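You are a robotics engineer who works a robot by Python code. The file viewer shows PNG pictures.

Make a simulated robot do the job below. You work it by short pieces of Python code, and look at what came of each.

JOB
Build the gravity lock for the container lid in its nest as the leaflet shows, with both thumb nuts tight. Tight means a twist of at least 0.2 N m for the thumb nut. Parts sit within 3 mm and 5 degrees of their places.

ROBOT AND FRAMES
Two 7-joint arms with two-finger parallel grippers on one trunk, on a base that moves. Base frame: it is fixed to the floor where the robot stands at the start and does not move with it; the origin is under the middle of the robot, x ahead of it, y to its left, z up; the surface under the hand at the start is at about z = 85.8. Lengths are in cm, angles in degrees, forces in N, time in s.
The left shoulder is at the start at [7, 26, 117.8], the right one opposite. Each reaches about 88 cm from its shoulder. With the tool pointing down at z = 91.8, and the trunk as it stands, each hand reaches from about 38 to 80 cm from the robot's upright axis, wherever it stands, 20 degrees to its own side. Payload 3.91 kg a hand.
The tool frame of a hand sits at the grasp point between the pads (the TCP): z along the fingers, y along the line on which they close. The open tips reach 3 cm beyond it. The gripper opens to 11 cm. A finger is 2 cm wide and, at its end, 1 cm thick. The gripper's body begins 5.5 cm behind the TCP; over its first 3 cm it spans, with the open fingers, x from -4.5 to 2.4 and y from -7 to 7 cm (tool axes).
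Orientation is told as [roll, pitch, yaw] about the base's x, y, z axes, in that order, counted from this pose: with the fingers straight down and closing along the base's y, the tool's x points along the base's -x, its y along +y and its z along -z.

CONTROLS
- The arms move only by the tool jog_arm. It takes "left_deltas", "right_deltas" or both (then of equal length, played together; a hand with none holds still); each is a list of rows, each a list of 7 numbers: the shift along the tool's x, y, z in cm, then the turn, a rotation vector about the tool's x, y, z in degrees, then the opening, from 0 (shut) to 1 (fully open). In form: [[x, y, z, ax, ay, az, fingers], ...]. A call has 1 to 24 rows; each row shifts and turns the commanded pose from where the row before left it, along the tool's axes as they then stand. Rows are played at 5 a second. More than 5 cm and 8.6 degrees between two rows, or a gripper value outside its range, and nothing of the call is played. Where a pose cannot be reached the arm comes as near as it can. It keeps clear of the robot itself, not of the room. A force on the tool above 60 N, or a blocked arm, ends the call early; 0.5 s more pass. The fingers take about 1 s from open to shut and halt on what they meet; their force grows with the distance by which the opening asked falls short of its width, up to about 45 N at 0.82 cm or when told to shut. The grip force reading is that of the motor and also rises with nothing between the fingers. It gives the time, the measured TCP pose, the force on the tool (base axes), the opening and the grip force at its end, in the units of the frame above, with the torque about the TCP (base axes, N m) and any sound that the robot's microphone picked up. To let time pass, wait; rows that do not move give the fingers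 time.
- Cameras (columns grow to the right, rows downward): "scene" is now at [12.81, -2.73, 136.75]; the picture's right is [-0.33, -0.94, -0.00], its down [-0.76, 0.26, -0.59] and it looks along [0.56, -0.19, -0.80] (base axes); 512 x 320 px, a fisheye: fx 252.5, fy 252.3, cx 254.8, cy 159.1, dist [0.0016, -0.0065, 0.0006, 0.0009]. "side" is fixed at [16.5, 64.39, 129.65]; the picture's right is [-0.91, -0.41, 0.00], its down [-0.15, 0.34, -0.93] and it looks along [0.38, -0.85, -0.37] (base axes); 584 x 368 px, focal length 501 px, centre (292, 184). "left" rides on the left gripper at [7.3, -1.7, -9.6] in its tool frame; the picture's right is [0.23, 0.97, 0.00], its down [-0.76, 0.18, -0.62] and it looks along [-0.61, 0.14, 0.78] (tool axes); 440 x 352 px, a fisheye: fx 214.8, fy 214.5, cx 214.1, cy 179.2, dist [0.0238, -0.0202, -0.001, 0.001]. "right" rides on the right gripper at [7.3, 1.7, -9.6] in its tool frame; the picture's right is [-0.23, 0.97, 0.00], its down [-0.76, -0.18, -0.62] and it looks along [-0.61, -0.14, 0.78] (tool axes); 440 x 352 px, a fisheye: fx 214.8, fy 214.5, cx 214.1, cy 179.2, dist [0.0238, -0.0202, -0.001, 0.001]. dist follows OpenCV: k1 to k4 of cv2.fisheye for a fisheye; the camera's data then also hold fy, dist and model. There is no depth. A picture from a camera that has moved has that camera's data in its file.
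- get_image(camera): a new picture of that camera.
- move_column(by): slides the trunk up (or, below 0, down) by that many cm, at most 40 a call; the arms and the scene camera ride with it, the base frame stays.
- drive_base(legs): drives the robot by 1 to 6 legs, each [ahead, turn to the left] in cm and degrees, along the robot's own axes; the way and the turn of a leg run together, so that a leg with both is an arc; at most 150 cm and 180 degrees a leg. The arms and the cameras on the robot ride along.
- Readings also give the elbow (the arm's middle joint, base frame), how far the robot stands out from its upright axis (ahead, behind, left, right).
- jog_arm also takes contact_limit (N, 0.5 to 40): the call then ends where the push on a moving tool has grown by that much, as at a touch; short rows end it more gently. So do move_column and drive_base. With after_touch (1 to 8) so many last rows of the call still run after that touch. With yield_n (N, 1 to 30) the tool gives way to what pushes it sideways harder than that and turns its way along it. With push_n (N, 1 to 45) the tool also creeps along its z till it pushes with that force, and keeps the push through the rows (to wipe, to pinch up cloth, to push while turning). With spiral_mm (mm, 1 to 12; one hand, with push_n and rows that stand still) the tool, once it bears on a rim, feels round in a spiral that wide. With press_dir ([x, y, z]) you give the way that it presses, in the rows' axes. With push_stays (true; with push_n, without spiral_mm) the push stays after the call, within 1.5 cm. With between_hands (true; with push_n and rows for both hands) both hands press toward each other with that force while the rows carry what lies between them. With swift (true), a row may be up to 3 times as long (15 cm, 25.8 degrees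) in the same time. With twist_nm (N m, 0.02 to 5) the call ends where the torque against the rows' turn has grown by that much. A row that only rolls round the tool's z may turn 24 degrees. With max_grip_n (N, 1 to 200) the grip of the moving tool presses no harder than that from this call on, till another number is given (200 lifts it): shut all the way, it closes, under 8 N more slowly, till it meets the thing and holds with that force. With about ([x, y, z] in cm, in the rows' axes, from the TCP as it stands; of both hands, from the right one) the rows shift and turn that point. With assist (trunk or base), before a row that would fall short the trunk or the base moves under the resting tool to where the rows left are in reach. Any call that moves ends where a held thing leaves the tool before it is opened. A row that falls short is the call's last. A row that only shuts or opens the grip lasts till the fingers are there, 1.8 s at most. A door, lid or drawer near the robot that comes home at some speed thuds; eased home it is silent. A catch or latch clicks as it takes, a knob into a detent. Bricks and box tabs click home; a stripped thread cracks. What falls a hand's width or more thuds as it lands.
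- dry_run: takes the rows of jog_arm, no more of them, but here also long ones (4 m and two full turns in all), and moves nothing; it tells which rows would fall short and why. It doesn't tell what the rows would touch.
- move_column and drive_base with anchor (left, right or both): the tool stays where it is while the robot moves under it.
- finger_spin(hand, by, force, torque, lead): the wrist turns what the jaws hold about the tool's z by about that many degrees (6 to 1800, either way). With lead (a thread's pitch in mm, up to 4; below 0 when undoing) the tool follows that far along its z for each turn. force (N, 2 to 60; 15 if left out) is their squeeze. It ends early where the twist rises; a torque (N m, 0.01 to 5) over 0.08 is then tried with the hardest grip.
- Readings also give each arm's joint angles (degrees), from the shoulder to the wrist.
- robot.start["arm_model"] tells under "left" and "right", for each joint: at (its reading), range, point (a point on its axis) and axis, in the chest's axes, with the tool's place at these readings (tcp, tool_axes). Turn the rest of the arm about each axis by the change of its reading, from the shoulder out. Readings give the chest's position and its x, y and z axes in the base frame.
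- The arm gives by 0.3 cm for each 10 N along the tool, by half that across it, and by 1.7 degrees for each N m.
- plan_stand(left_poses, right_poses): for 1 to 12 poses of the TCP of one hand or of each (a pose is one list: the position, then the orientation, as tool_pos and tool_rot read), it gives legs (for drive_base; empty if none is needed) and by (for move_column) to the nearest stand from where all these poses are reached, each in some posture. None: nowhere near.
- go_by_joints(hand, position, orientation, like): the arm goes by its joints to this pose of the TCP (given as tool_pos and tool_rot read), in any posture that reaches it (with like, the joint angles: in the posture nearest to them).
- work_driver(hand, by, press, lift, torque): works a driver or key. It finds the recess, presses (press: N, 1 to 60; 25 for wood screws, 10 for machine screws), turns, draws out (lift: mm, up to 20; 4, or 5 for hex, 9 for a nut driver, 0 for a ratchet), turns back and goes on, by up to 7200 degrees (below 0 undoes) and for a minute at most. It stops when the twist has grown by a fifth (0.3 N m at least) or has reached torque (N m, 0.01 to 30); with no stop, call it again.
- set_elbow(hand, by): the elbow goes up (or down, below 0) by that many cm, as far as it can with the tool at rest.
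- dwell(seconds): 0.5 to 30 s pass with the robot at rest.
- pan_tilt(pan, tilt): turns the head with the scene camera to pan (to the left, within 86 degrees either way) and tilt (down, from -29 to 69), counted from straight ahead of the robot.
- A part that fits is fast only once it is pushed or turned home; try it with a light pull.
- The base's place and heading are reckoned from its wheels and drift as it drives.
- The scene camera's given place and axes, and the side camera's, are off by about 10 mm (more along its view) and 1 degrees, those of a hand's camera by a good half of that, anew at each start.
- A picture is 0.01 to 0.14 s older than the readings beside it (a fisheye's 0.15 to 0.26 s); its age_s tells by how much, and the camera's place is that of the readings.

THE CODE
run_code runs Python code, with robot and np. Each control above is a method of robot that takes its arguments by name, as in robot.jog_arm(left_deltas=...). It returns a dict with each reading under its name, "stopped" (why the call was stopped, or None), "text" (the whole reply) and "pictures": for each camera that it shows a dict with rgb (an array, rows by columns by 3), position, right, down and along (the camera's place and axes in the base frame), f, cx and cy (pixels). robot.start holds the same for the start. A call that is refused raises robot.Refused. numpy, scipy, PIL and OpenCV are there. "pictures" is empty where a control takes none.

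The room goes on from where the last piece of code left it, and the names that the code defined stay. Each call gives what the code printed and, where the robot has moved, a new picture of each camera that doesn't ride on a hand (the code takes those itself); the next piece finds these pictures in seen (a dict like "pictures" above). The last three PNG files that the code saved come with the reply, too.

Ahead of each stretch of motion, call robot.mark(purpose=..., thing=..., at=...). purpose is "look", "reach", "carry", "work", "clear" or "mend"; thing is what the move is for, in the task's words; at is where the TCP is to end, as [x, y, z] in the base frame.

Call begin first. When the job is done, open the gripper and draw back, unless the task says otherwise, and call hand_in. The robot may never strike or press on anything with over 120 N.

Request:
begin()

```text
The code runs in /workdir/runs/start0.
t: 0.0
left_tool_pos: [31.71, -1.76, 114.99]
left_tool_rot: [0.0, 0.0, 0.1]
left_force: [0.4, -0.7, -0.7]
left_ft_torque: [-0.03, -0.02, 0.0]
left_grip_width: 11.0
left_grasp_force: 0.1
left_joint angles: [134.8, 0.6, -87.2, 117.3, -68.1, 40.2, -144.0]
left_elbow: [33.85, 23.25, 144.85]
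right_tool_pos: [41.15, -35.07, 110.26]
right_tool_rot: [0.0, 0.0, 0.0]
right_force: [-0.1, 0.9, -0.3]
right_ft_torque: [0.01, 0.01, 0.01]
right_grip_width: 10.99
right_grasp_force: 0.0
right_joint angles: [-23.3, 140.9, 30.3, 125.8, -56.9, 33.3, 160.2]
right_elbow: [21.4, -48.27, 144.86]
trunk travel left (down, up): [-68.8, 25.2]
robot x, y, heading: [0.05, 0.11, 0.1]
stands out: [46.1, 28.4, 32.3, 56.7]
chest position: [0.02, -0.05, 117.7]
chest axes: [[1.0, 0.0, -0.0001], [0.0, 1.0, 0.0002], [0.0001, -0.0002, 1.0]]
head pan, tilt: [-19.2, 53.6]
at 0 s; pictures: scene, side
```

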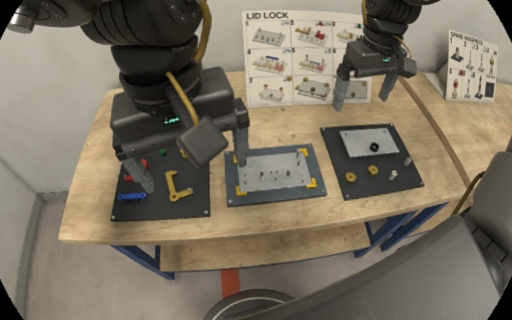

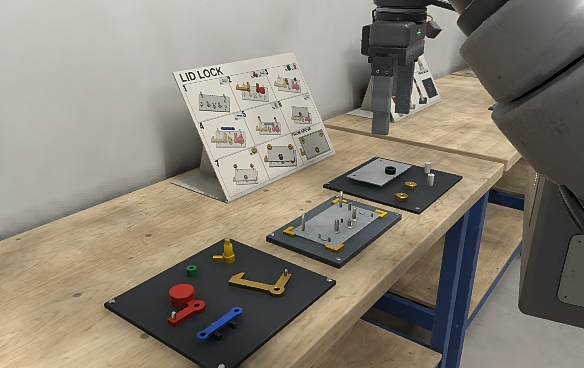

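```python
from PIL import Image
import cv2
print(robot.start.keys())
def save(p,name,scale=2,crop=None):
    im=Image.fromarray(p['rgb'].astype(np.uint8))
    if crop: im=im.crop(crop)
    im=im.resize((int(im.width*scale),int(im.height*scale)),Image.LANCZOS)
    im.save(name)
P={}
for c in ['left','right','side','scene']:
    r=robot.get_image(camera=c)
    P[c]=r['pictures'][c]
    print(c,{k:v for k,v in P[c].items() if k!='rgb'})
save(P['left'],'l.png',2.5);save(P['right'],'r.png',2.5);save(P['side'],'s.png',6,(160,40,350,210))
print(robot.start['arm_model'])
```

```text
dict_keys(['stopped', 'text', 't', 'left_tool_pos', 'left_tool_rot', 'left_force', 'left_ft_torque', 'left_grip_width', 'left_grasp_force', 'left_joint angles', 'left_elbow', 'right_tool_pos', 'right_tool_rot', 'right_force', 'right_ft_torque', 'right_grip_width', 'right_grasp_force', 'right_joint angles', 'right_elbow', 'trunk travel left (down, up)', 'robot x, y, heading', 'stands out', 'chest position', 'chest axes', 'head pan, tilt', 'pictures', 'arm_model'])
left {'position': array([ 24.38,  -3.36, 124.51]), 'right': array([-2.269e-01,  9.739e-01,  1.000e-04]), 'down': array([0.7617, 0.1774, 0.6231]), 'along': array([ 0.6069,  0.1414, -0.7821]), 'f': 214.8, 'cx': 214.1, 'cy': 179.2, 'fy': 214.5, 'dist': array([ 0.0238, -0.0202, -0.001 ,  0.001 ]), 'model': 'fisheye', 'age_s': 0.233}
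right {'position': array([ 33.73, -33.41, 119.76]), 'right': array([ 2.283e-01,  9.736e-01, -4.000e-04]), 'down': array([ 0.7615, -0.1783,  0.6231]), 'along': array([ 0.6067, -0.1426, -0.7822]), 'f': 214.8, 'cx': 214.1, 'cy': 179.2, 'fy': 214.5, 'dist': array([ 0.0238, -0.0202, -0.001 ,  0.001 ]), 'model': 'fisheye', 'age_s': 0.212}
side {'position': array([ 16.5 ,  64.39, 129.65]), 'right': array([-0.9127, -0.4086,  0.    ]), 'down': array([-0.1529,  0.3416, -0.9273]), 'along': array([ 0.3789, -0.8464, -0.3742]), 'f': 501.3, 'cx': 292.0, 'cy': 184.0, 'age_s': 0.083}
scene {'position': array([ 12.81,  -2.73, 136.75]), 'right': array([-3.281e-01, -9.446e-01, -1.000e-04]), 'down': array([-0.7604,  0.2642, -0.5934]), 'along': array([ 0.5605, -0.1946, -0.8049]), 'f': 252.5, 'cx': 254.8, 'cy': 159.1, 'fy': 252.3, 'dist': array([ 0.0016, -0.0065,  0.0006,  0.0009]), 'model': 'fisheye', 'age_s': 0.186}
{'left': {'at': [134.81, 0.62, -87.17, 117.28, -68.07, 40.22, -144.0], 'range': [[-66.0, 170.0], [-23.0, 147.0], [-147.0, 147.0], [2.0, 144.0], [-84.0, 84.0], [-115.0, 115.0], [-172.0, 172.0]], 'point': [[6.98, 18.8, 0.0], [6.98, 26.04, 0.0], [15.04, 26.16, 8.0], [33.74, 23.35, 26.81], [27.55, 1.25, 22.2], [31.61, -1.7, 16.28], [31.61, -1.7, 10.78]], 'axis': [[0.0, -1.0, 0.0002], [-0.7048, 0.0001, 0.7094], [-0.7093, -0.0109, -0.7048], [0.7044, -0.0495, -0.7081], [-0.618, 0.4481, -0.646], [0.5871, 0.8095, -0.0002], [-0.0003, 0.0004, 1.0]], 'slides': [False, False, False, False, False, False, False], 'tcp': [31.61, -1.7, -2.72], 'tool_axes': [[-1.0, -0.0009, -0.0003], [-0.0009, 1.0, -0.0004], [0.0003, -0.0004, -1.0]]}, 'right': {'at': [-23.26, 140.89, 30.31, 125.78, -56.92, 33.34, 160.24], 'range': [[-66.0, 170.0], [-23.0, 147.0], [-147.0, 147.0], [2.0, 144.0], [-84.0, 84.0], [-115.0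, 115.0], [-172.0, 172.0]], 'point': [[6.98, -18.76, 0.01], [6.98, -25.99, 0.01], [10.46, -33.15, 8.11], [21.43, -48.64, 26.84], [37.0, -33.59, 17.96], [41.02, -35.04, 11.49], [41.02, -35.04, 5.99]], 'axis': [[0.0, -1.0, 0.0002], [-0.9188, 0.0001, 0.3948], [0.3063, -0.6306, 0.7131], [-0.2487, 0.6701, 0.6994], [0.7858, -0.2826, 0.5501], [0.3388, 0.9409, -0.0006], [0.0003, -0.0008, -1.0]], 'slides': [False, False, False, False, False, False, False], 'tcp': [41.02, -35.05, -7.51], 'tool_axes': [[-1.0, 0.0007, -0.0003], [0.0007, 1.0, -0.0008], [0.0003, -0.0008, -1.0]]}}
at 0 s; pictures: l.png, r.png, s.png
```

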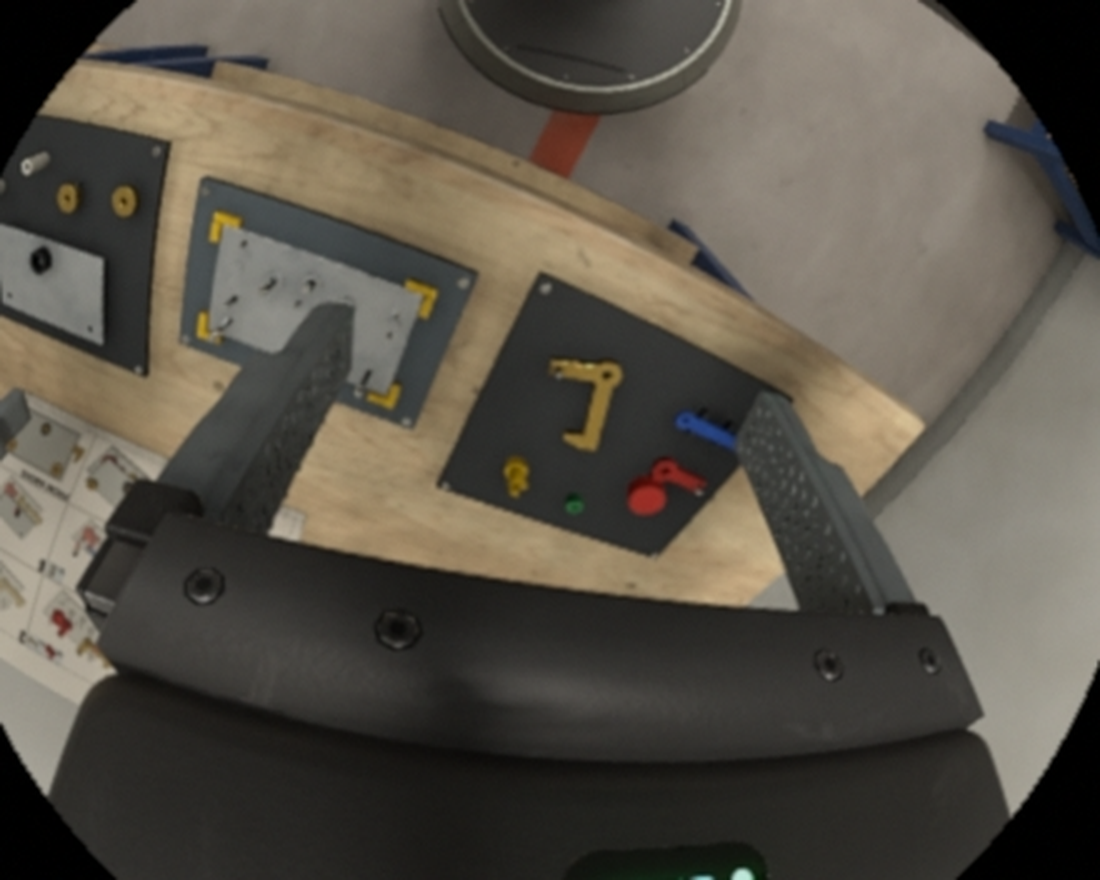

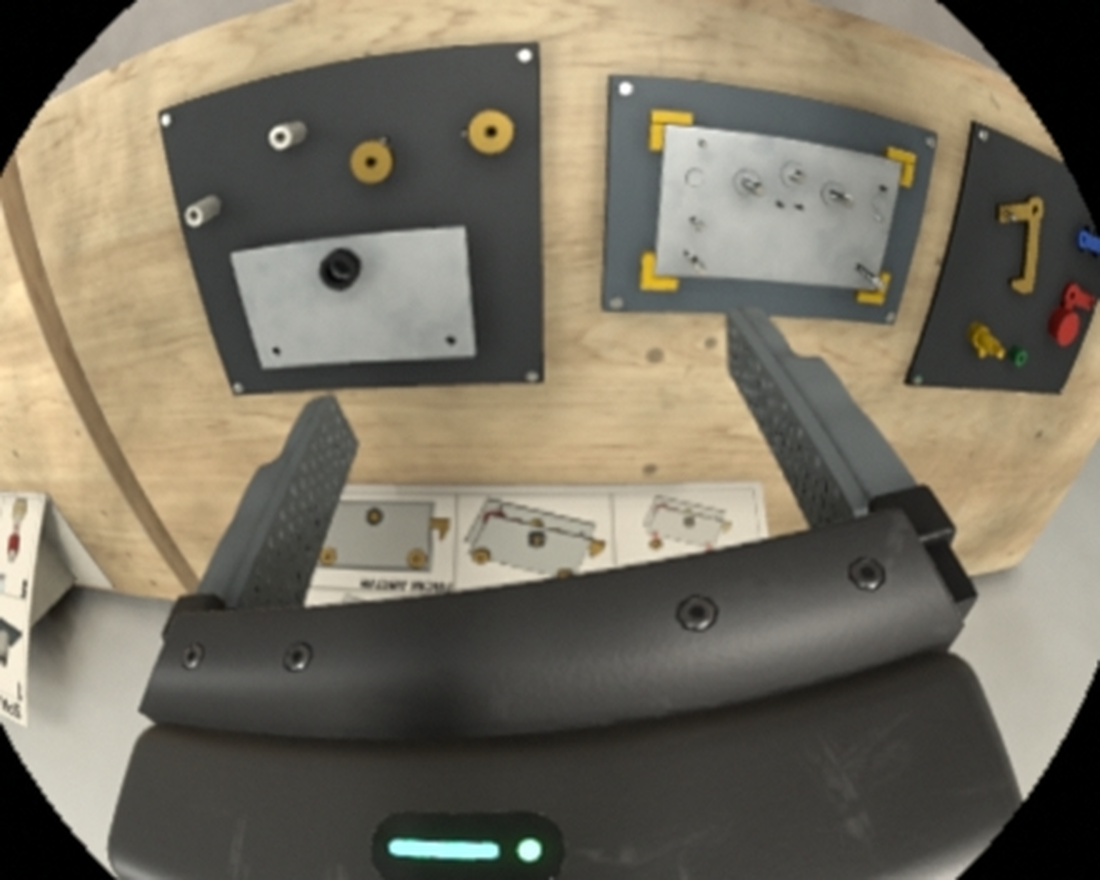

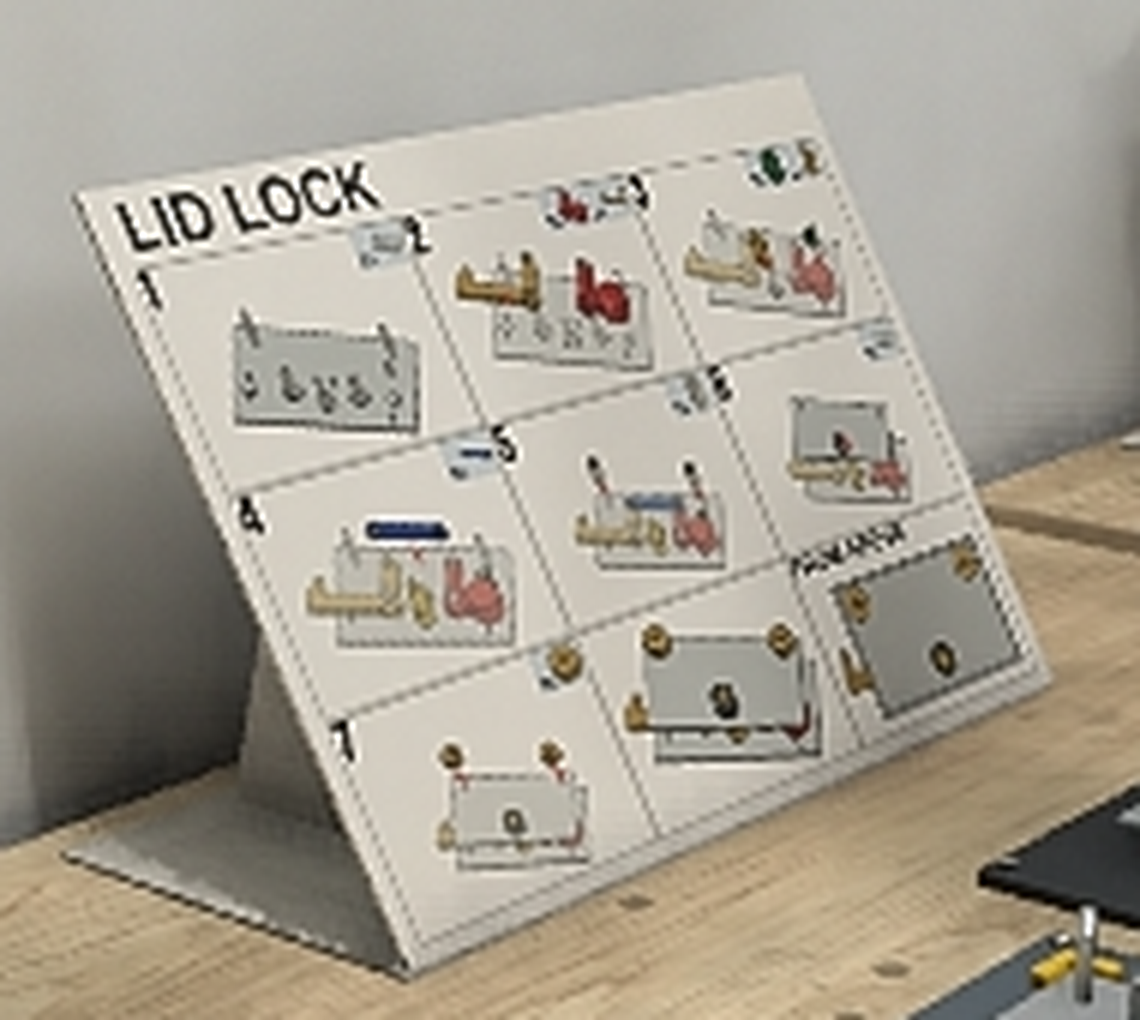

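```python
def grab(c,n=1):
    acc=None
    for i in range(n):
        p=robot.get_image(camera=c)['pictures'][c]
        acc=p['rgb'].astype(float) if acc is None else acc+p['rgb']
    p=dict(p); p['rgb']=acc/n
    return p
a=grab('scene');b=grab('scene');print(np.abs(a['rgb']-b['rgb']).mean())
save(P['scene'],'a.png',8,(235,0,385,115))
save(P['side'],'b.png',5,(95,225,345,368))
save(P['side'],'c.png',6,(255,145,475,275))
```

```text
0.7945088704427083
at 0 s; pictures: a.png, b.png, c.png
```

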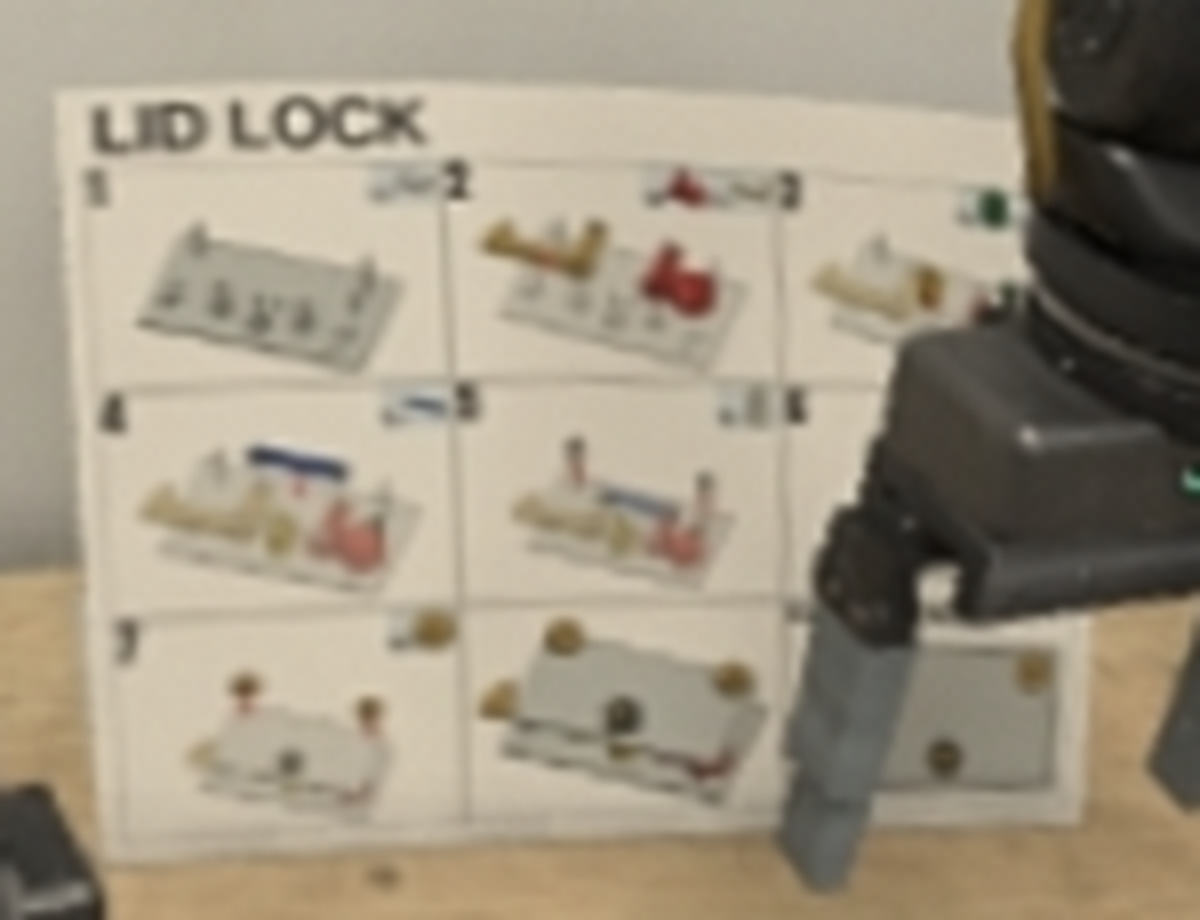

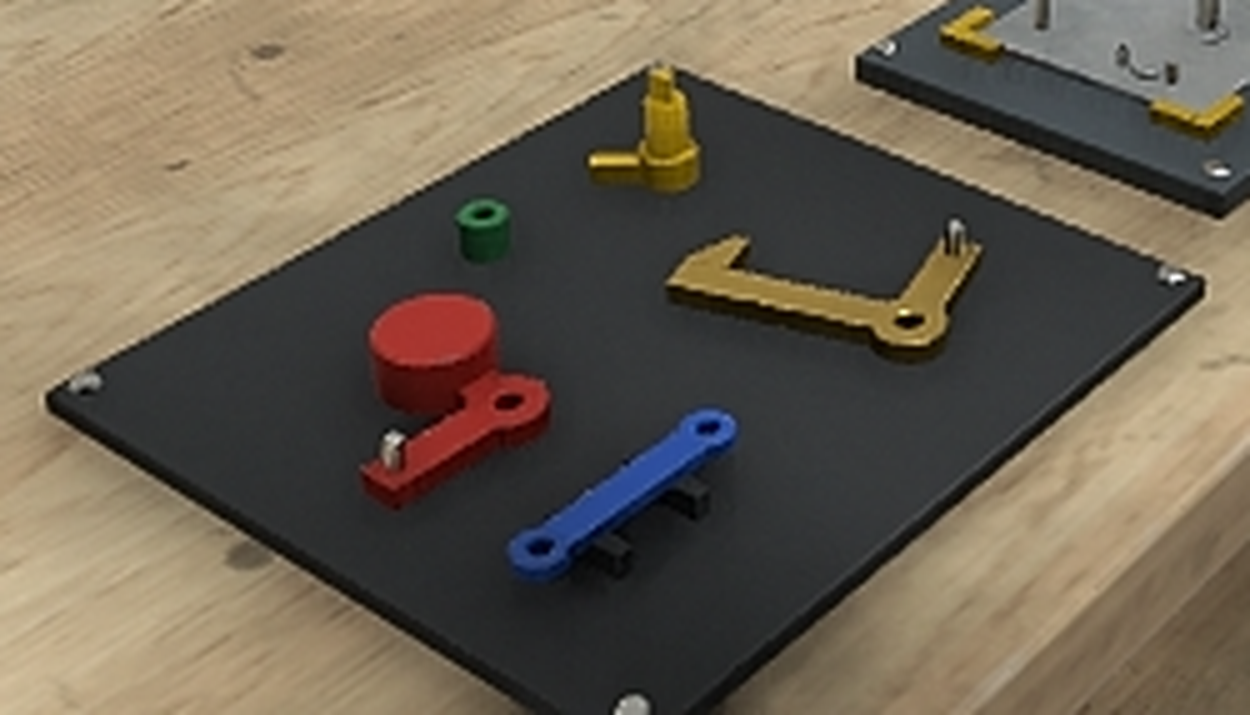

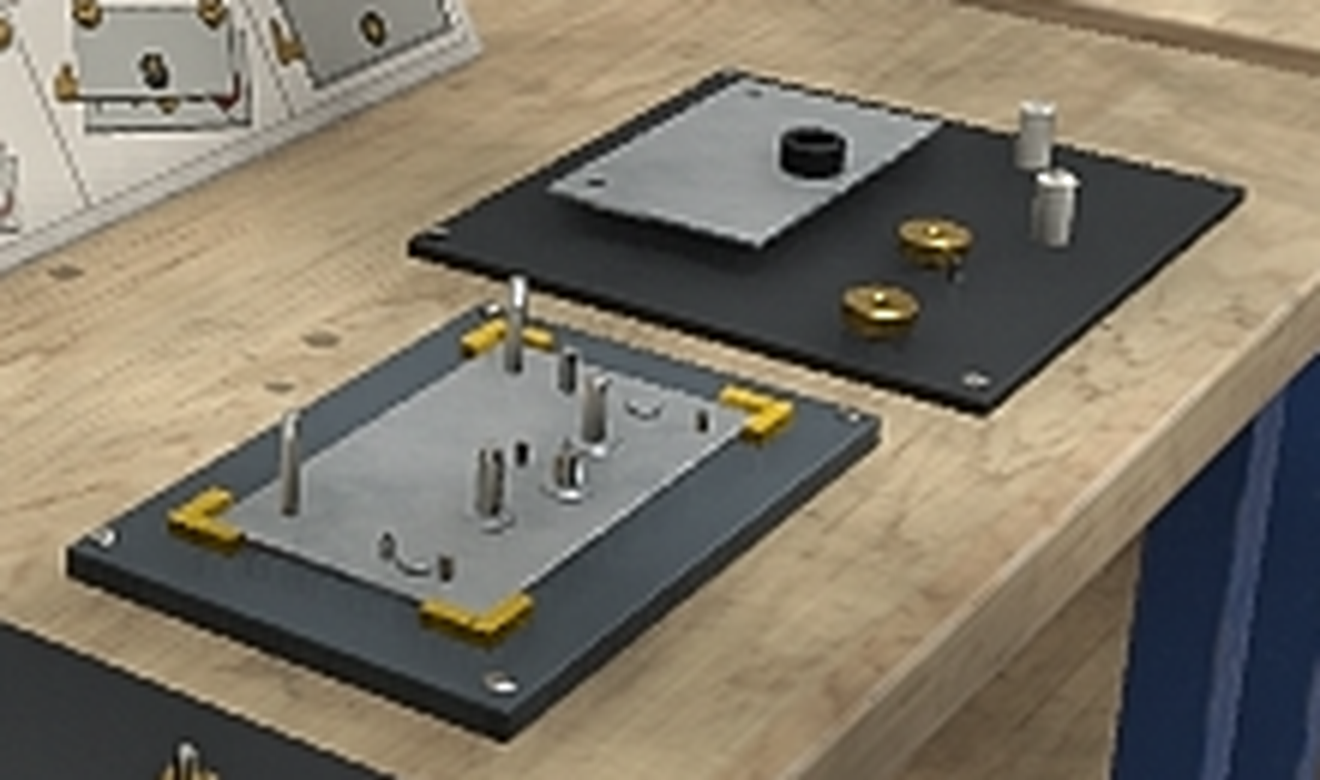

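```python
from scipy.spatial.transform import Rotation as Rot
from scipy.optimize import least_squares
from PIL import ImageDraw
import pickle, copy
def camR(p): return np.array([p['right'],p['down'],p['along']],float)
def proj(p,X):
    X=np.asarray(X,float); d=(X-np.array(p['position']))@camR(p).T
    if p.get('model')=='fisheye':
        r=np.hypot(d[...,0],d[...,1])+1e-12; th=np.arctan2(r,d[...,2]); k=p['dist']
        td=th*(1+k[0]*th**2+k[1]*th**4+k[2]*th**6+k[3]*th**8)
        return np.stack([p['f']*td*d[...,0]/r+p['cx'],p['fy']*td*d[...,1]/r+p['cy']],-1)
    return np.stack([p['f']*d[...,0]/d[...,2]+p['cx'],p['f']*d[...,1]/d[...,2]+p['cy']],-1)
def ray(p,uv):
    uv=np.asarray(uv,float)
    if p.get('model')=='fisheye':
        x=(uv[...,0]-p['cx'])/p['f'];y=(uv[...,1]-p['cy'])/p['fy'];td=np.hypot(x,y)+1e-12;th=td.copy();k=p['dist']
        for i in range(20): th=td/(1+k[0]*th**2+k[1]*th**4+k[2]*th**6+k[3]*th**8)
        d=np.stack([np.sin(th)*x/td,np.sin(th)*y/td,np.cos(th)],-1)
    else:
        d=np.stack([(uv[...,0]-p['cx'])/p['f'],(uv[...,1]-p['cy'])/p['f'],np.ones(uv.shape[:-1])],-1)
    d=d@camR(p); return d/np.linalg.norm(d,axis=-1,keepdims=True)
def onz(p,uv,z):
    d=ray(p,uv);o=np.array(p['position']);return o+d*((z-o[2])/d[...,2])[...,None]
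def topview(p,x0,x1,y0,y1,z,s=30,grid=2):
    # up = +x, left = +y
    xs=x1-(np.arange(int((x1-x0)*s))+.5)/s; ys=y1-(np.arange(int((y1-y0)*s))+.5)/s
    X=np.stack(np.broadcast_arrays(xs[:,None],ys[None,:],z),-1)
    uv=proj(p,X).astype(np.float32)
    im=cv2.remap(np.clip(p['rgb'],0,255).astype(np.float32),uv[...,0],uv[...,1],cv2.INTER_CUBIC)
    im=Image.fromarray(np.clip(im,0,255).astype(np.uint8));d=ImageDraw.Draw(im)
    if grid:
        for x in np.arange(np.ceil(x0/grid)*grid,x1,grid):
            d.text((2,(x1-x)*s-5),'%g'%x,fill=(0,255,255))
            for y in np.arange(np.ceil(y0/grid)*grid,y1,grid):
                u,v=(y1-y)*s,(x1-x)*s; d.line([u-2,v,u+2,v],fill=(0,255,255));d.line([u,v-2,u,v+2],fill=(0,255,255))
        for y in np.arange(np.ceil(y0/grid)*grid,y1,grid): d.text(((y1-y)*s-8,2),'%g'%y,fill=(0,255,255))
    return im
def tri(obs):
    A=np.zeros((3,3));b=np.zeros(3)
    for p,uv in obs:
        d=ray(p,uv);M=np.eye(3)-np.outer(d,d);A+=M;b+=M@np.array(p['position'])
    X=np.linalg.solve(A,b);return X,[np.round(proj(p,X)-uv,2) for p,uv in obs]
P0={c:grab(c,4) for c in ['left','right','side','scene']}
topview(P0['left'],20,65,-40,25,86.5,18).save('a.png')
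topview(P0['right'],15,65,-60,10,86.5,18).save('b.png')
topview(P0['scene'],15,65,-60,25,86.5,15).save('c.png')
# leaflet corners
for s_,c_ in [((160+75/6,40+192/6),(235+57/8,90/8)),((160+410/6,40+972/6),(235+105/8,865/8)),((160+1052/6,40+680/6),(235+1082/8,822/8))]:
    print(tri([(P0['side'],np.array(s_)-.5),(P0['scene'],np.array(c_)-.5)]))
```

```text
(array([ 82.88691893, -22.84709654, 111.32001305]), [array([1.86, 3.79]), array([-0.68, -2.74])])
(array([ 68.56915964, -19.54640141,  85.49781328]), [array([2.37, 2.63]), array([-0.71, -2.38])])
(array([ 58.74236708, -59.64250365,  85.81681873]), [array([1.41, 1.31]), array([-0.44, -1.52])])
at 0 s; pictures: a.png, b.png, c.png
```

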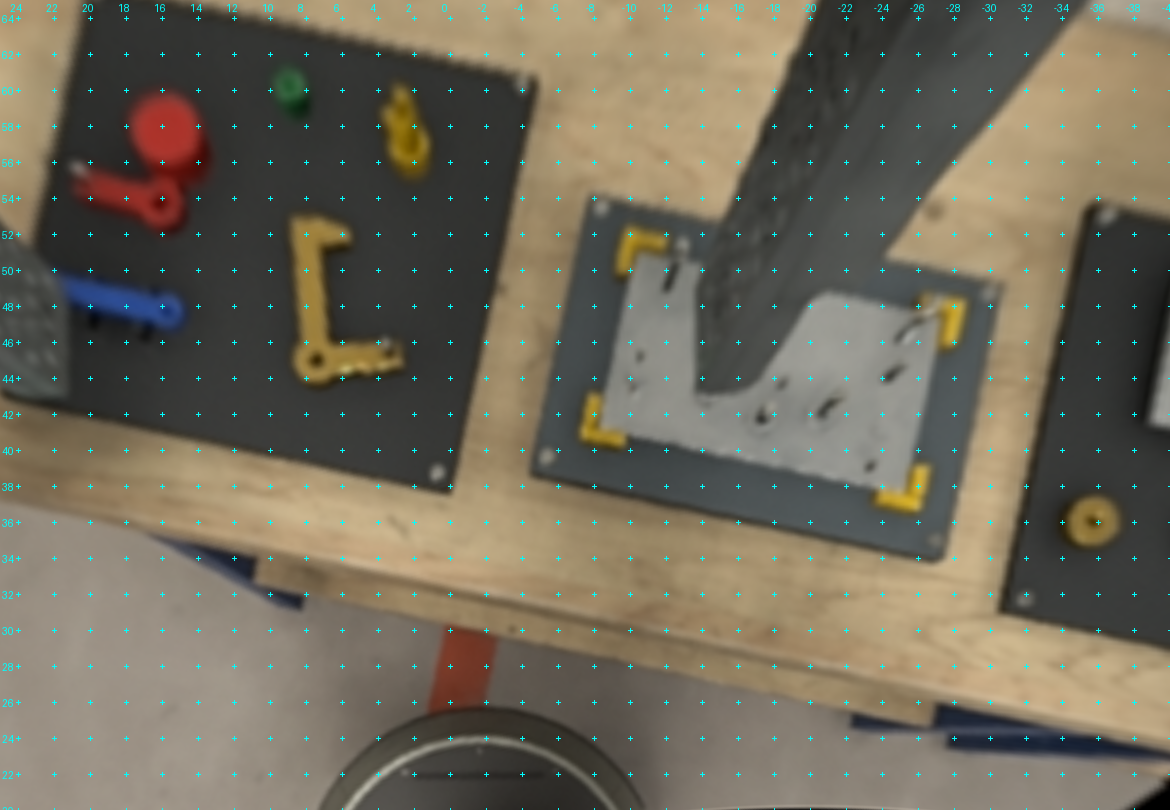

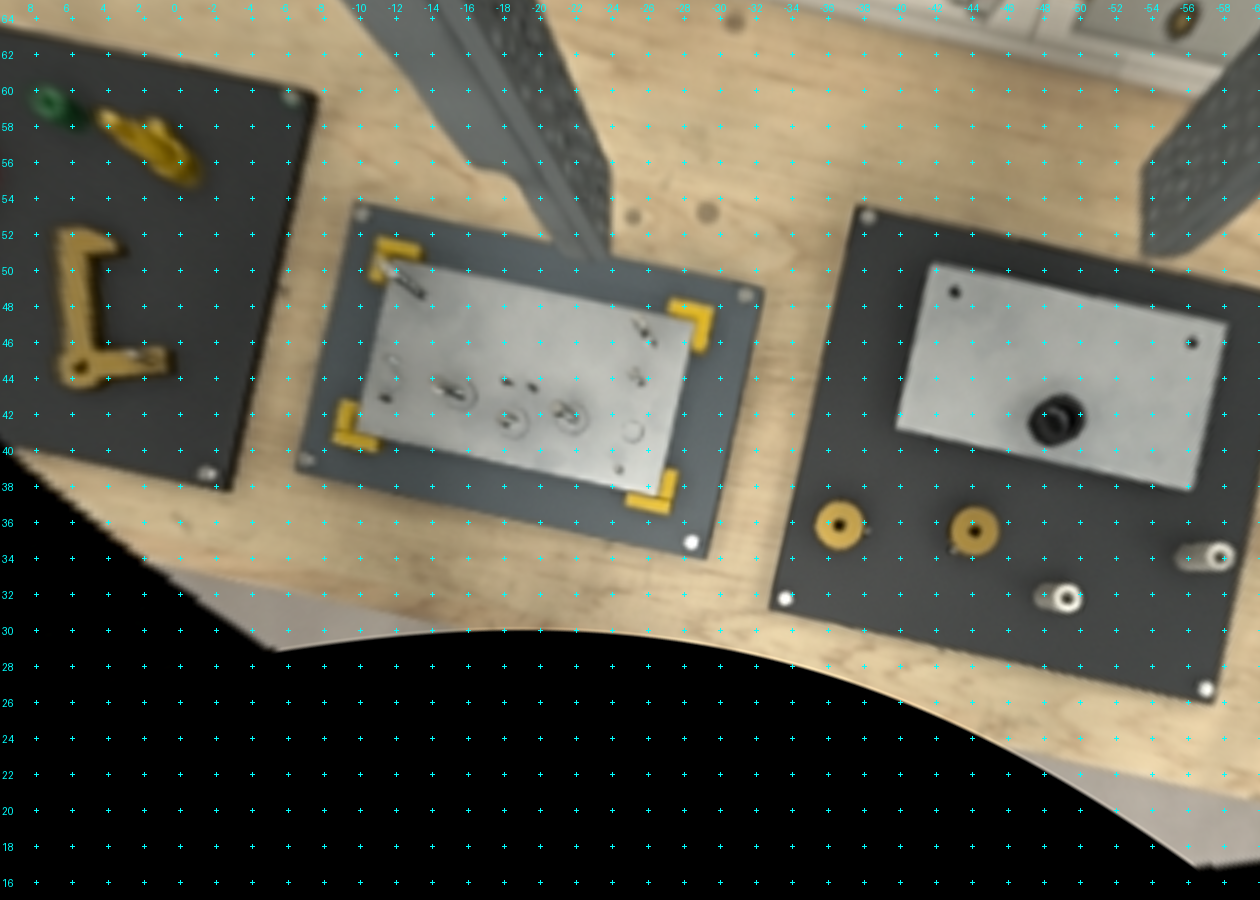

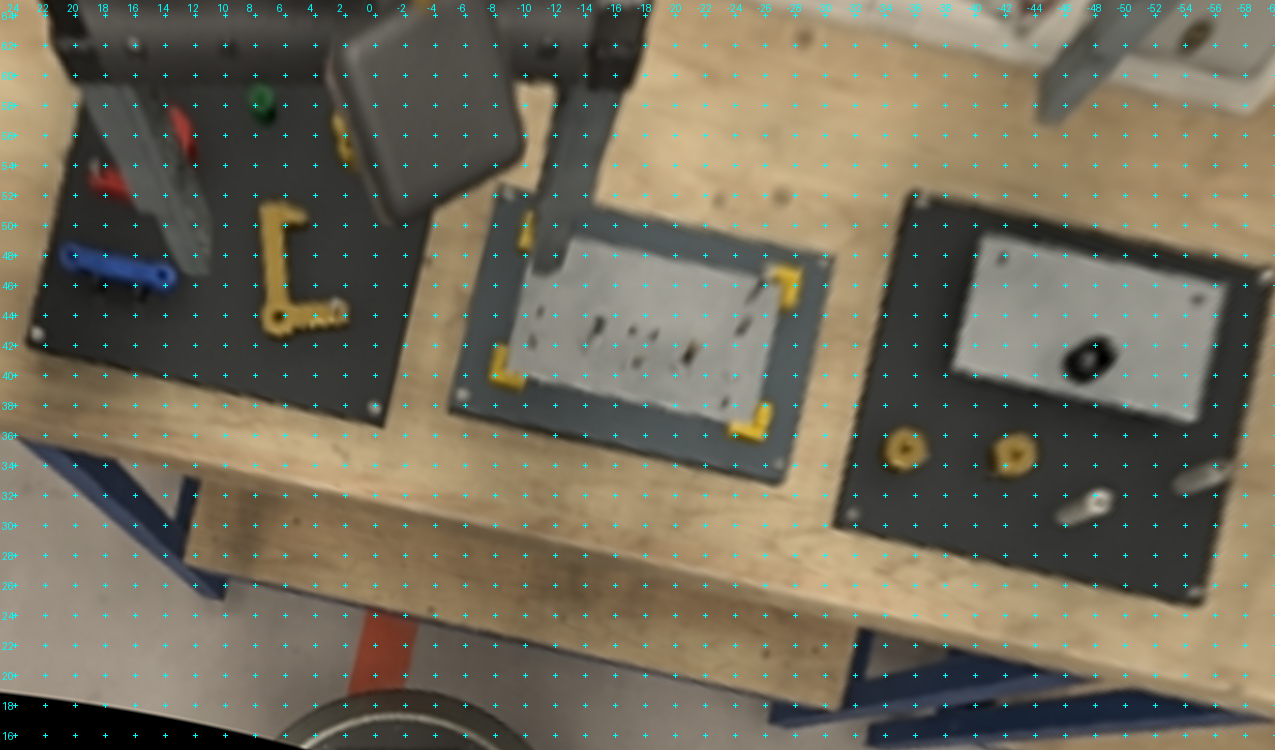

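```python
from scipy.spatial.transform import Slerp
from scipy.interpolate import CubicSpline, PchipInterpolator
np.set_printoptions(precision=3,suppress=True,linewidth=160)
R0=np.diag([-1.,1,-1])
def RM(rpy): return Rot.from_euler('xyz',rpy,degrees=True).as_matrix()@R0
def RPY(R): return Rot.from_matrix(R@R0.T).as_euler('xyz',degrees=True)
last=dict(robot.start)
CMD={h:[np.array(last[h+'_tool_pos'],float),RM(last[h+'_tool_rot']),1.0] for h in ['left','right']}
LOG=[]
def poses_to_rows(h,poses):
    p,R,g=CMD[h];rows=[]
    for q,Q,gg in poses:
        rows.append([*(R.T@(q-p)),*Rot.from_matrix(R.T@Q).as_rotvec(degrees=True),float(np.clip(gg,0,1))]);p,R=q,Q
    return [[float(v) for v in r] for r in rows]
def plan(h,wps,vmax=4.0,wmax=8.0,nmin=2,blend=0.0,ease=0.5):
    """wps: list of (pos, rpy, grip); a smooth path through them"""
    ps=[CMD[h][0]]+[np.array(w[0],float) for w in wps]
    Rs=[CMD[h][1]]
    gs=[CMD[h][2]]
    for w in wps:
        Rs.append(Rs[-1] if w[1] is None else (RM(w[1]) if np.ndim(w[1])==1 else w[1])); gs.append(gs[-1] if w[2] is None else w[2])
    T=[0]
    for i in range(1,len(ps)):
        a=np.degrees(Rot.from_matrix(Rs[i-1].T@Rs[i]).magnitude())
        T.append(T[-1]+max(np.linalg.norm(ps[i]-ps[i-1])/vmax,a/wmax,1e-3))
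    T=np.array(T);sl=Slerp(T,Rot.from_matrix(np.array(Rs)))
    f=PchipInterpolator(T,np.array(ps)) if len(ps)>2 else (lambda t: ps[0]+np.outer(t/T[-1],ps[1]-ps[0]))
    n=max(nmin,int(np.ceil(T[-1])))
    while True:
        s=np.arange(1,n+1)/n; s=(1-ease)*s+ease*(3*s**2-2*s**3); t=np.clip(s*T[-1],0,T[-1])
        poses=list(zip(f(t),sl(t).as_matrix(),np.interp(t,T,gs)))
        r=np.array(poses_to_rows(h,poses))
        if np.linalg.norm(r[:,:3],axis=1).max()<=min(4.9,vmax*1.2) and np.linalg.norm(r[:,3:6],axis=1).max()<=8.5: return poses
        n+=1
def show(r,h):
    print('t',r.get('t'),'stop',r.get('stopped'),'| pos',r.get(h+'_tool_pos'),'rot',r.get(h+'_tool_rot'),'F',r.get(h+'_force'),'T',r.get(h+'_ft_torque'),'w',r.get(h+'_grip_width'),'gf',r.get(h+'_grasp_force'),'q',r.get(h+'_joint angles'),'| cmd',CMD[h][0],RPY(CMD[h][1]))
def sync(h,r=None):
    r=r or last
    CMD[h][0]=np.array(r[h+'_tool_pos'],float);CMD[h][1]=RM(r[h+'_tool_rot'])
def run(h,poses,**kw):
    global last
    nch=int(np.ceil(len(poses)/24));sz=int(np.ceil(len(poses)/nch))
    for i in range(0,len(poses),sz):
        ch=poses[i:i+sz]
        r=robot.jog_arm(**{h+'_deltas':poses_to_rows(h,ch)},**kw);last=r
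        CMD[h]=[np.array(ch[-1][0]),ch[-1][1],ch[-1][2]]
        LOG.append((h,copy.deepcopy(CMD[h]),{k:v for k,v in r.items() if k!='pictures'}))
        if r['stopped']: sync(h,r);break
    show(r,h);return r
def go(h,wps,vmax=4.0,wmax=8.0,nmin=2,ease=0.5,**kw): return run(h,plan(h,wps,vmax,wmax,nmin,ease=ease),**kw)
def dry(h,wps):
    poses=[(np.array(w[0],float),RM(w[1]),1.0) for w in wps]
    r=robot.dry_run(**{h+'_deltas':poses_to_rows(h,poses)});print(r['text']);return r
VIEWS=[]
def snap(c,name=None,n=3):
    acc=0
    for i in range(n):
        r=robot.get_image(camera=c);p=r['pictures'][c];acc=acc+p['rgb'].astype(float)
    p=dict(p);p['rgb']=acc/n;p['cam']=c;p['name']=name
    if c in('left','right'):
        p['tpos']=np.array(last[c+'_tool_pos']);p['trot']=np.array(last[c+'_tool_rot']);p['cmd']=copy.deepcopy(CMD[c]);p['w']=last[c+'_grip_width'];p['q']=last[c+'_joint angles'];p['chest']=last['chest position']
    VIEWS.append(p);V[name]=p;return p
V={}
for c in ['left','right','side','scene']: snap(c,c[:2]+'0',4)
print(robot.get_image(camera='left')['text'])
a=np.radians(-12.5);ex=np.array([np.cos(a),np.sin(a),0]);ey=np.array([-np.sin(a),np.cos(a),0]);ez=np.array([0,0,1.])
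LB=np.array([68.5,-19.8,85.8]);lu=-ey;lv=.5*ex+.866*ez;ln=-.866*ex+.5*ez
cam=LB+22*lu+19*lv+19.5*ln
Rl=RM([0,-50,-12.5]);tcp=cam-Rl@np.array([7.3,1.7,-9.6]);print(tcp,Rl)
p=dict(P0['right']);M=camR(P0['right'])@RM([0,0,0])@Rl.T;p['right'],p['down'],p['along']=M;p['position']=cam
for v in (22.5,14,5):print([proj(p,LB+u*lu+v*lv) for u in (7.5,21,34.5)])
dry('right',[(tcp,[0,-50,-12.5])])
dry('left',[([47,6,100],[0,0,3]),([47,6,90],[0,0,3]),([45,-3,98],[0,0,40]),([43,-13,98],[0,0,77.5]),([43,-13,91],[0,0,77.5])])
```

```text
taken
[ 67.919 -43.947 111.425] [[-0.628  0.216  0.748]
 [ 0.139  0.976 -0.166]
 [-0.766  0.    -0.643]]
[array([369.348,  90.545]), array([242.302, 106.466]), array([112.097, 139.281])]
[array([357.918,   9.629]), array([221.561,  15.446]), array([86.821, 62.906])]
[array([331.99 , -61.097]), array([198.633, -60.181]), array([72.007, -7.95 ])]
every row is in reach
every row is in reach
at 0 s; pictures: scene, side
```

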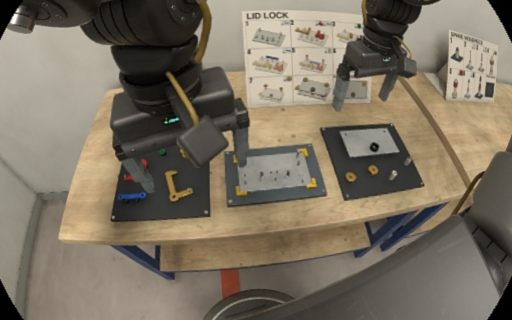

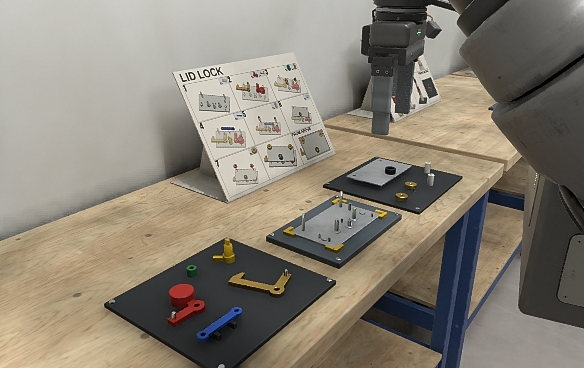

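```python
def lookpose(u,v,d,pitch,yaw=-12.5):
    cam=LB+u*lu+v*lv+d*ln
    Rl=RM([0,pitch,yaw]);tcp=cam-Rl@np.array([7.3,1.7,-9.6])
    p=dict(P0['right']);M=camR(P0['right'])@RM([0,0,0])@Rl.T;p['right'],p['down'],p['along']=M;p['position']=cam
    print(tcp,'tip clearance',(tcp+3*Rl[:,2]-LB)@ln)
    for vv in (22.5,14,5):print([proj(p,LB+uu*lu+vv*lv).round() for uu in (7.5,21,34.5)])
    return tcp
t1=lookpose(24,20,21,-44)
robot.mark(purpose='look',thing='leaflet',at=list(map(float,t1)))
r=go('right',[(t1,[0,-44,-12.5],1.0)])
print(r['text'])
p=snap('right','leaf1',4)
def leafview(p,u0,u1,v0,v1,s=30):
    us=u0+(np.arange(int((u1-u0)*s))+.5)/s; vs=v1-(np.arange(int((v1-v0)*s))+.5)/s
    X=LB+us[None,:,None]*lu+vs[:,None,None]*lv
    uv=proj(p,X).astype(np.float32)
    im=cv2.remap(np.clip(p['rgb'],0,255).astype(np.float32),uv[...,0],uv[...,1],cv2.INTER_LANCZOS4)
    return Image.fromarray(np.clip(im,0,255).astype(np.uint8))
leafview(p,-1,43,0,30,30).save('a.png');save(p,'r.png',2)
```

```text
[ 66.583 -45.699 111.785] tip clearance 6.875381685160558
[array([377.,  99.]), array([264., 113.]), array([136., 141.])]
[array([365.,  25.]), array([245.,  28.]), array([115.,  66.])]
[array([340., -41.]), array([224., -42.]), array([102.,  -3.])]
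t 2.1 stop None | pos [66.51, -45.83, 111.67] rot [0.1, -44.0, -12.7] F [-0.5, -0.2, 0.2] T [-0.02, 0.01, -0.01] w 10.99 gf 0.1 q [-42.1, 135.9, 34.4, 95.0, -44.2, -6.3, 148.5] | cmd [ 66.583 -45.699 111.785] [  0.  -44.  -12.5]
t: 2.1
left_tool_pos: [31.73, -1.77, 114.98]
left_tool_rot: [0.0, 0.0, 0.0]
left_force: [0.5, 0.1, -0.2]
left_ft_torque: [0.01, 0.02, -0.03]
left_grip_width: 11.0
left_grasp_force: 0.1
left_joint angles: [134.9, 0.6, -87.2, 117.2, -68.1, 40.3, -144.1]
left_elbow: [33.62, 23.31, 144.52]
right_tool_pos: [66.51, -45.83, 111.67]
right_tool_rot: [0.1, -44.0, -12.7]
right_force: [-0.5, -0.2, 0.2]
right_ft_torque: [-0.02, 0.01, -0.01]
right_grip_width: 10.99
right_grasp_force: 0.1
right_joint angles: [-42.1, 135.9, 34.4, 95.0, -44.2, -6.3, 148.5]
right_elbow: [27.78, -51.26, 137.26]
right joints allow a turn about the tool's z of: [30.0, -330.0]
trunk travel left (down, up): [-68.8, 25.2]
robot x, y, heading: [0.05, 0.11, 0.1]
stands out: [70.7, 28.4, 32.3, 59.4]
chest position: [0.02, -0.04, 117.65]
chest axes: [[1.0, -0.0001, -0.0001], [0.0001, 1.0, 0.0], [0.0001, 0.0, 1.0]]
head pan, tilt: [-19.2, 53.6]
at 2 s; pictures: scene, side, a.png, r.png
```

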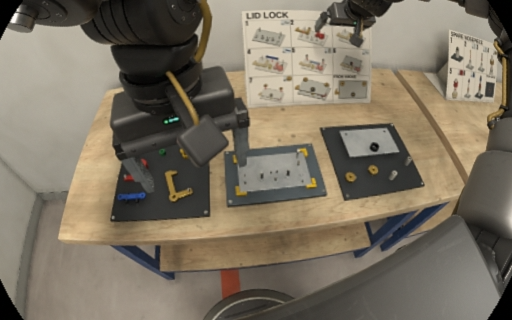

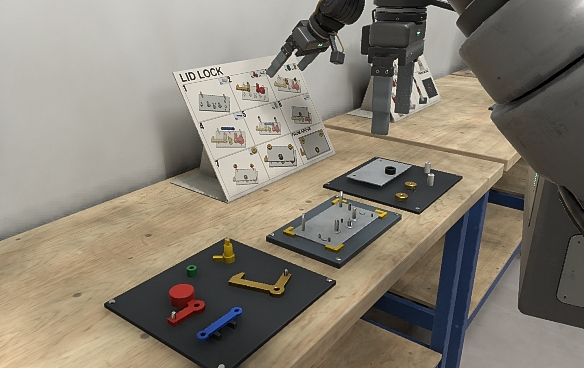

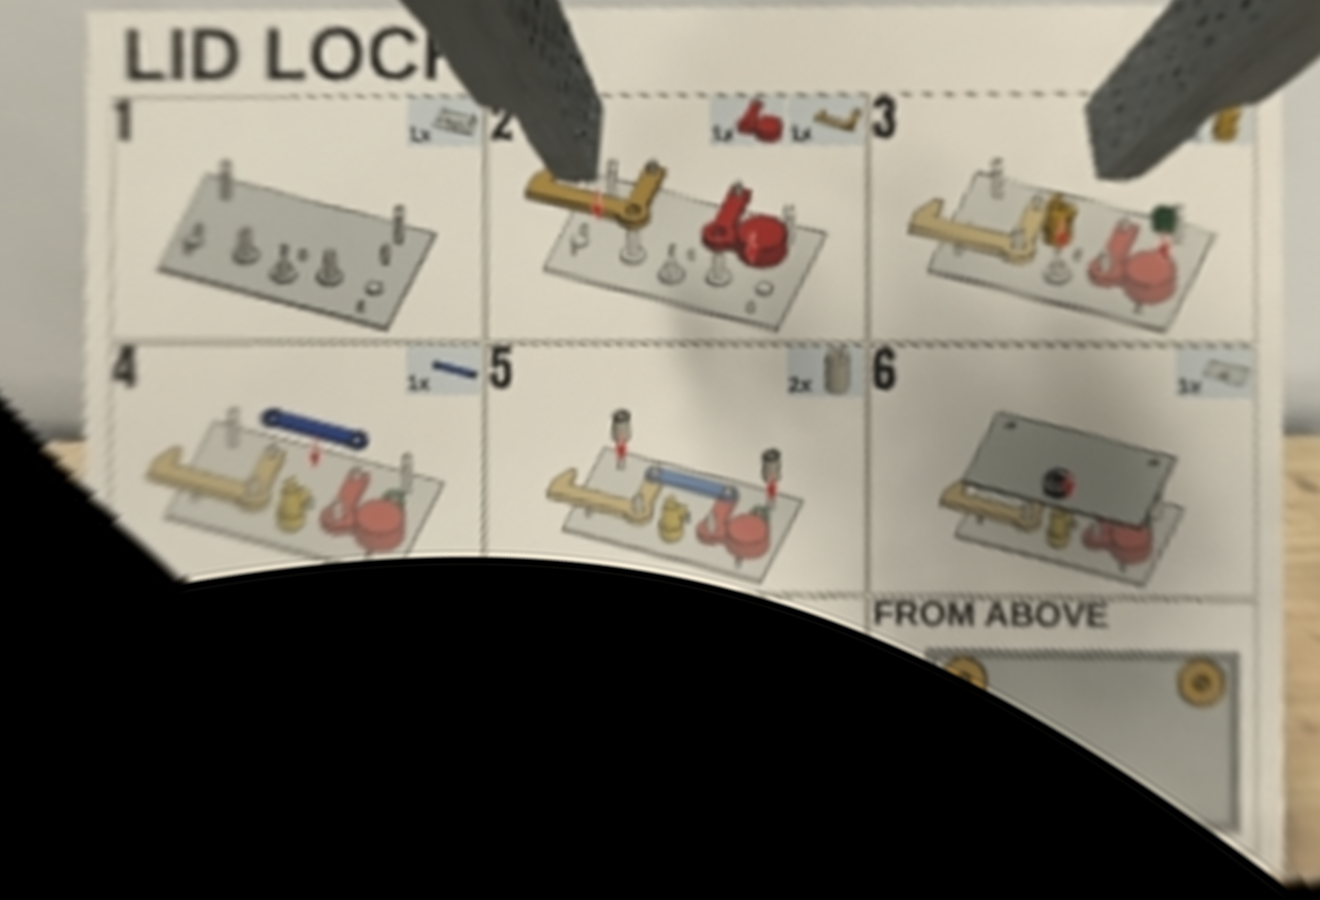

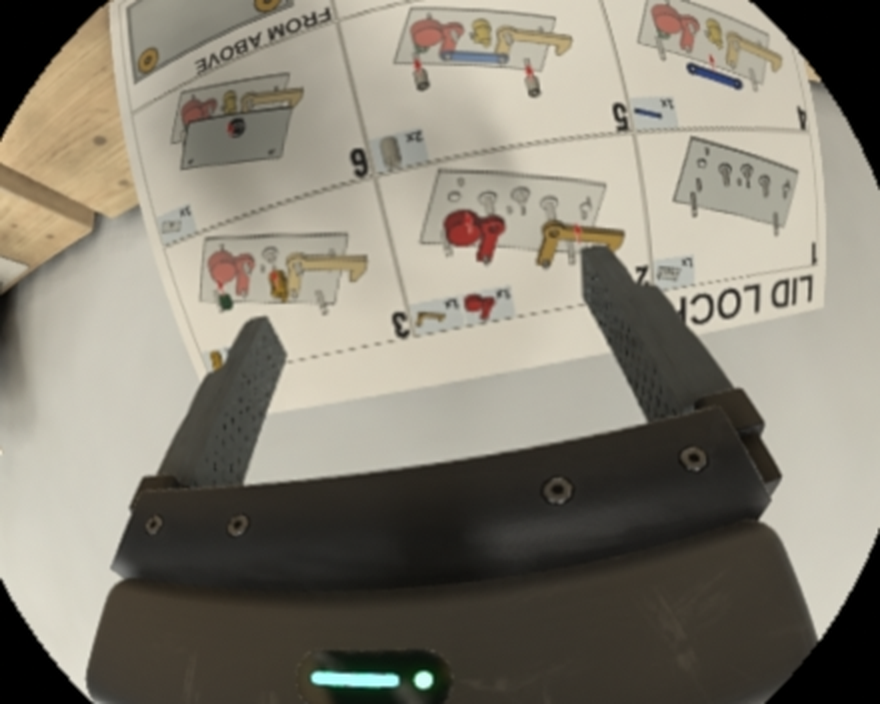

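```python
p=snap('right','leaf1b',12)
def sharp(p,a=1.2,s=0.9):
    q=dict(p);g=cv2.GaussianBlur(p['rgb'],(0,0),s);q['rgb']=np.clip(p['rgb']+a*(p['rgb']-g),0,255);return q
q=sharp(p)
leafview(q,15,41,18,28,52).save('a.png');leafview(q,2,28,10,19,52).save('b.png');leafview(q,2,16,18,28,80).save('c.png')
```

```text
at 2 s; pictures: a.png, b.png, c.png
```

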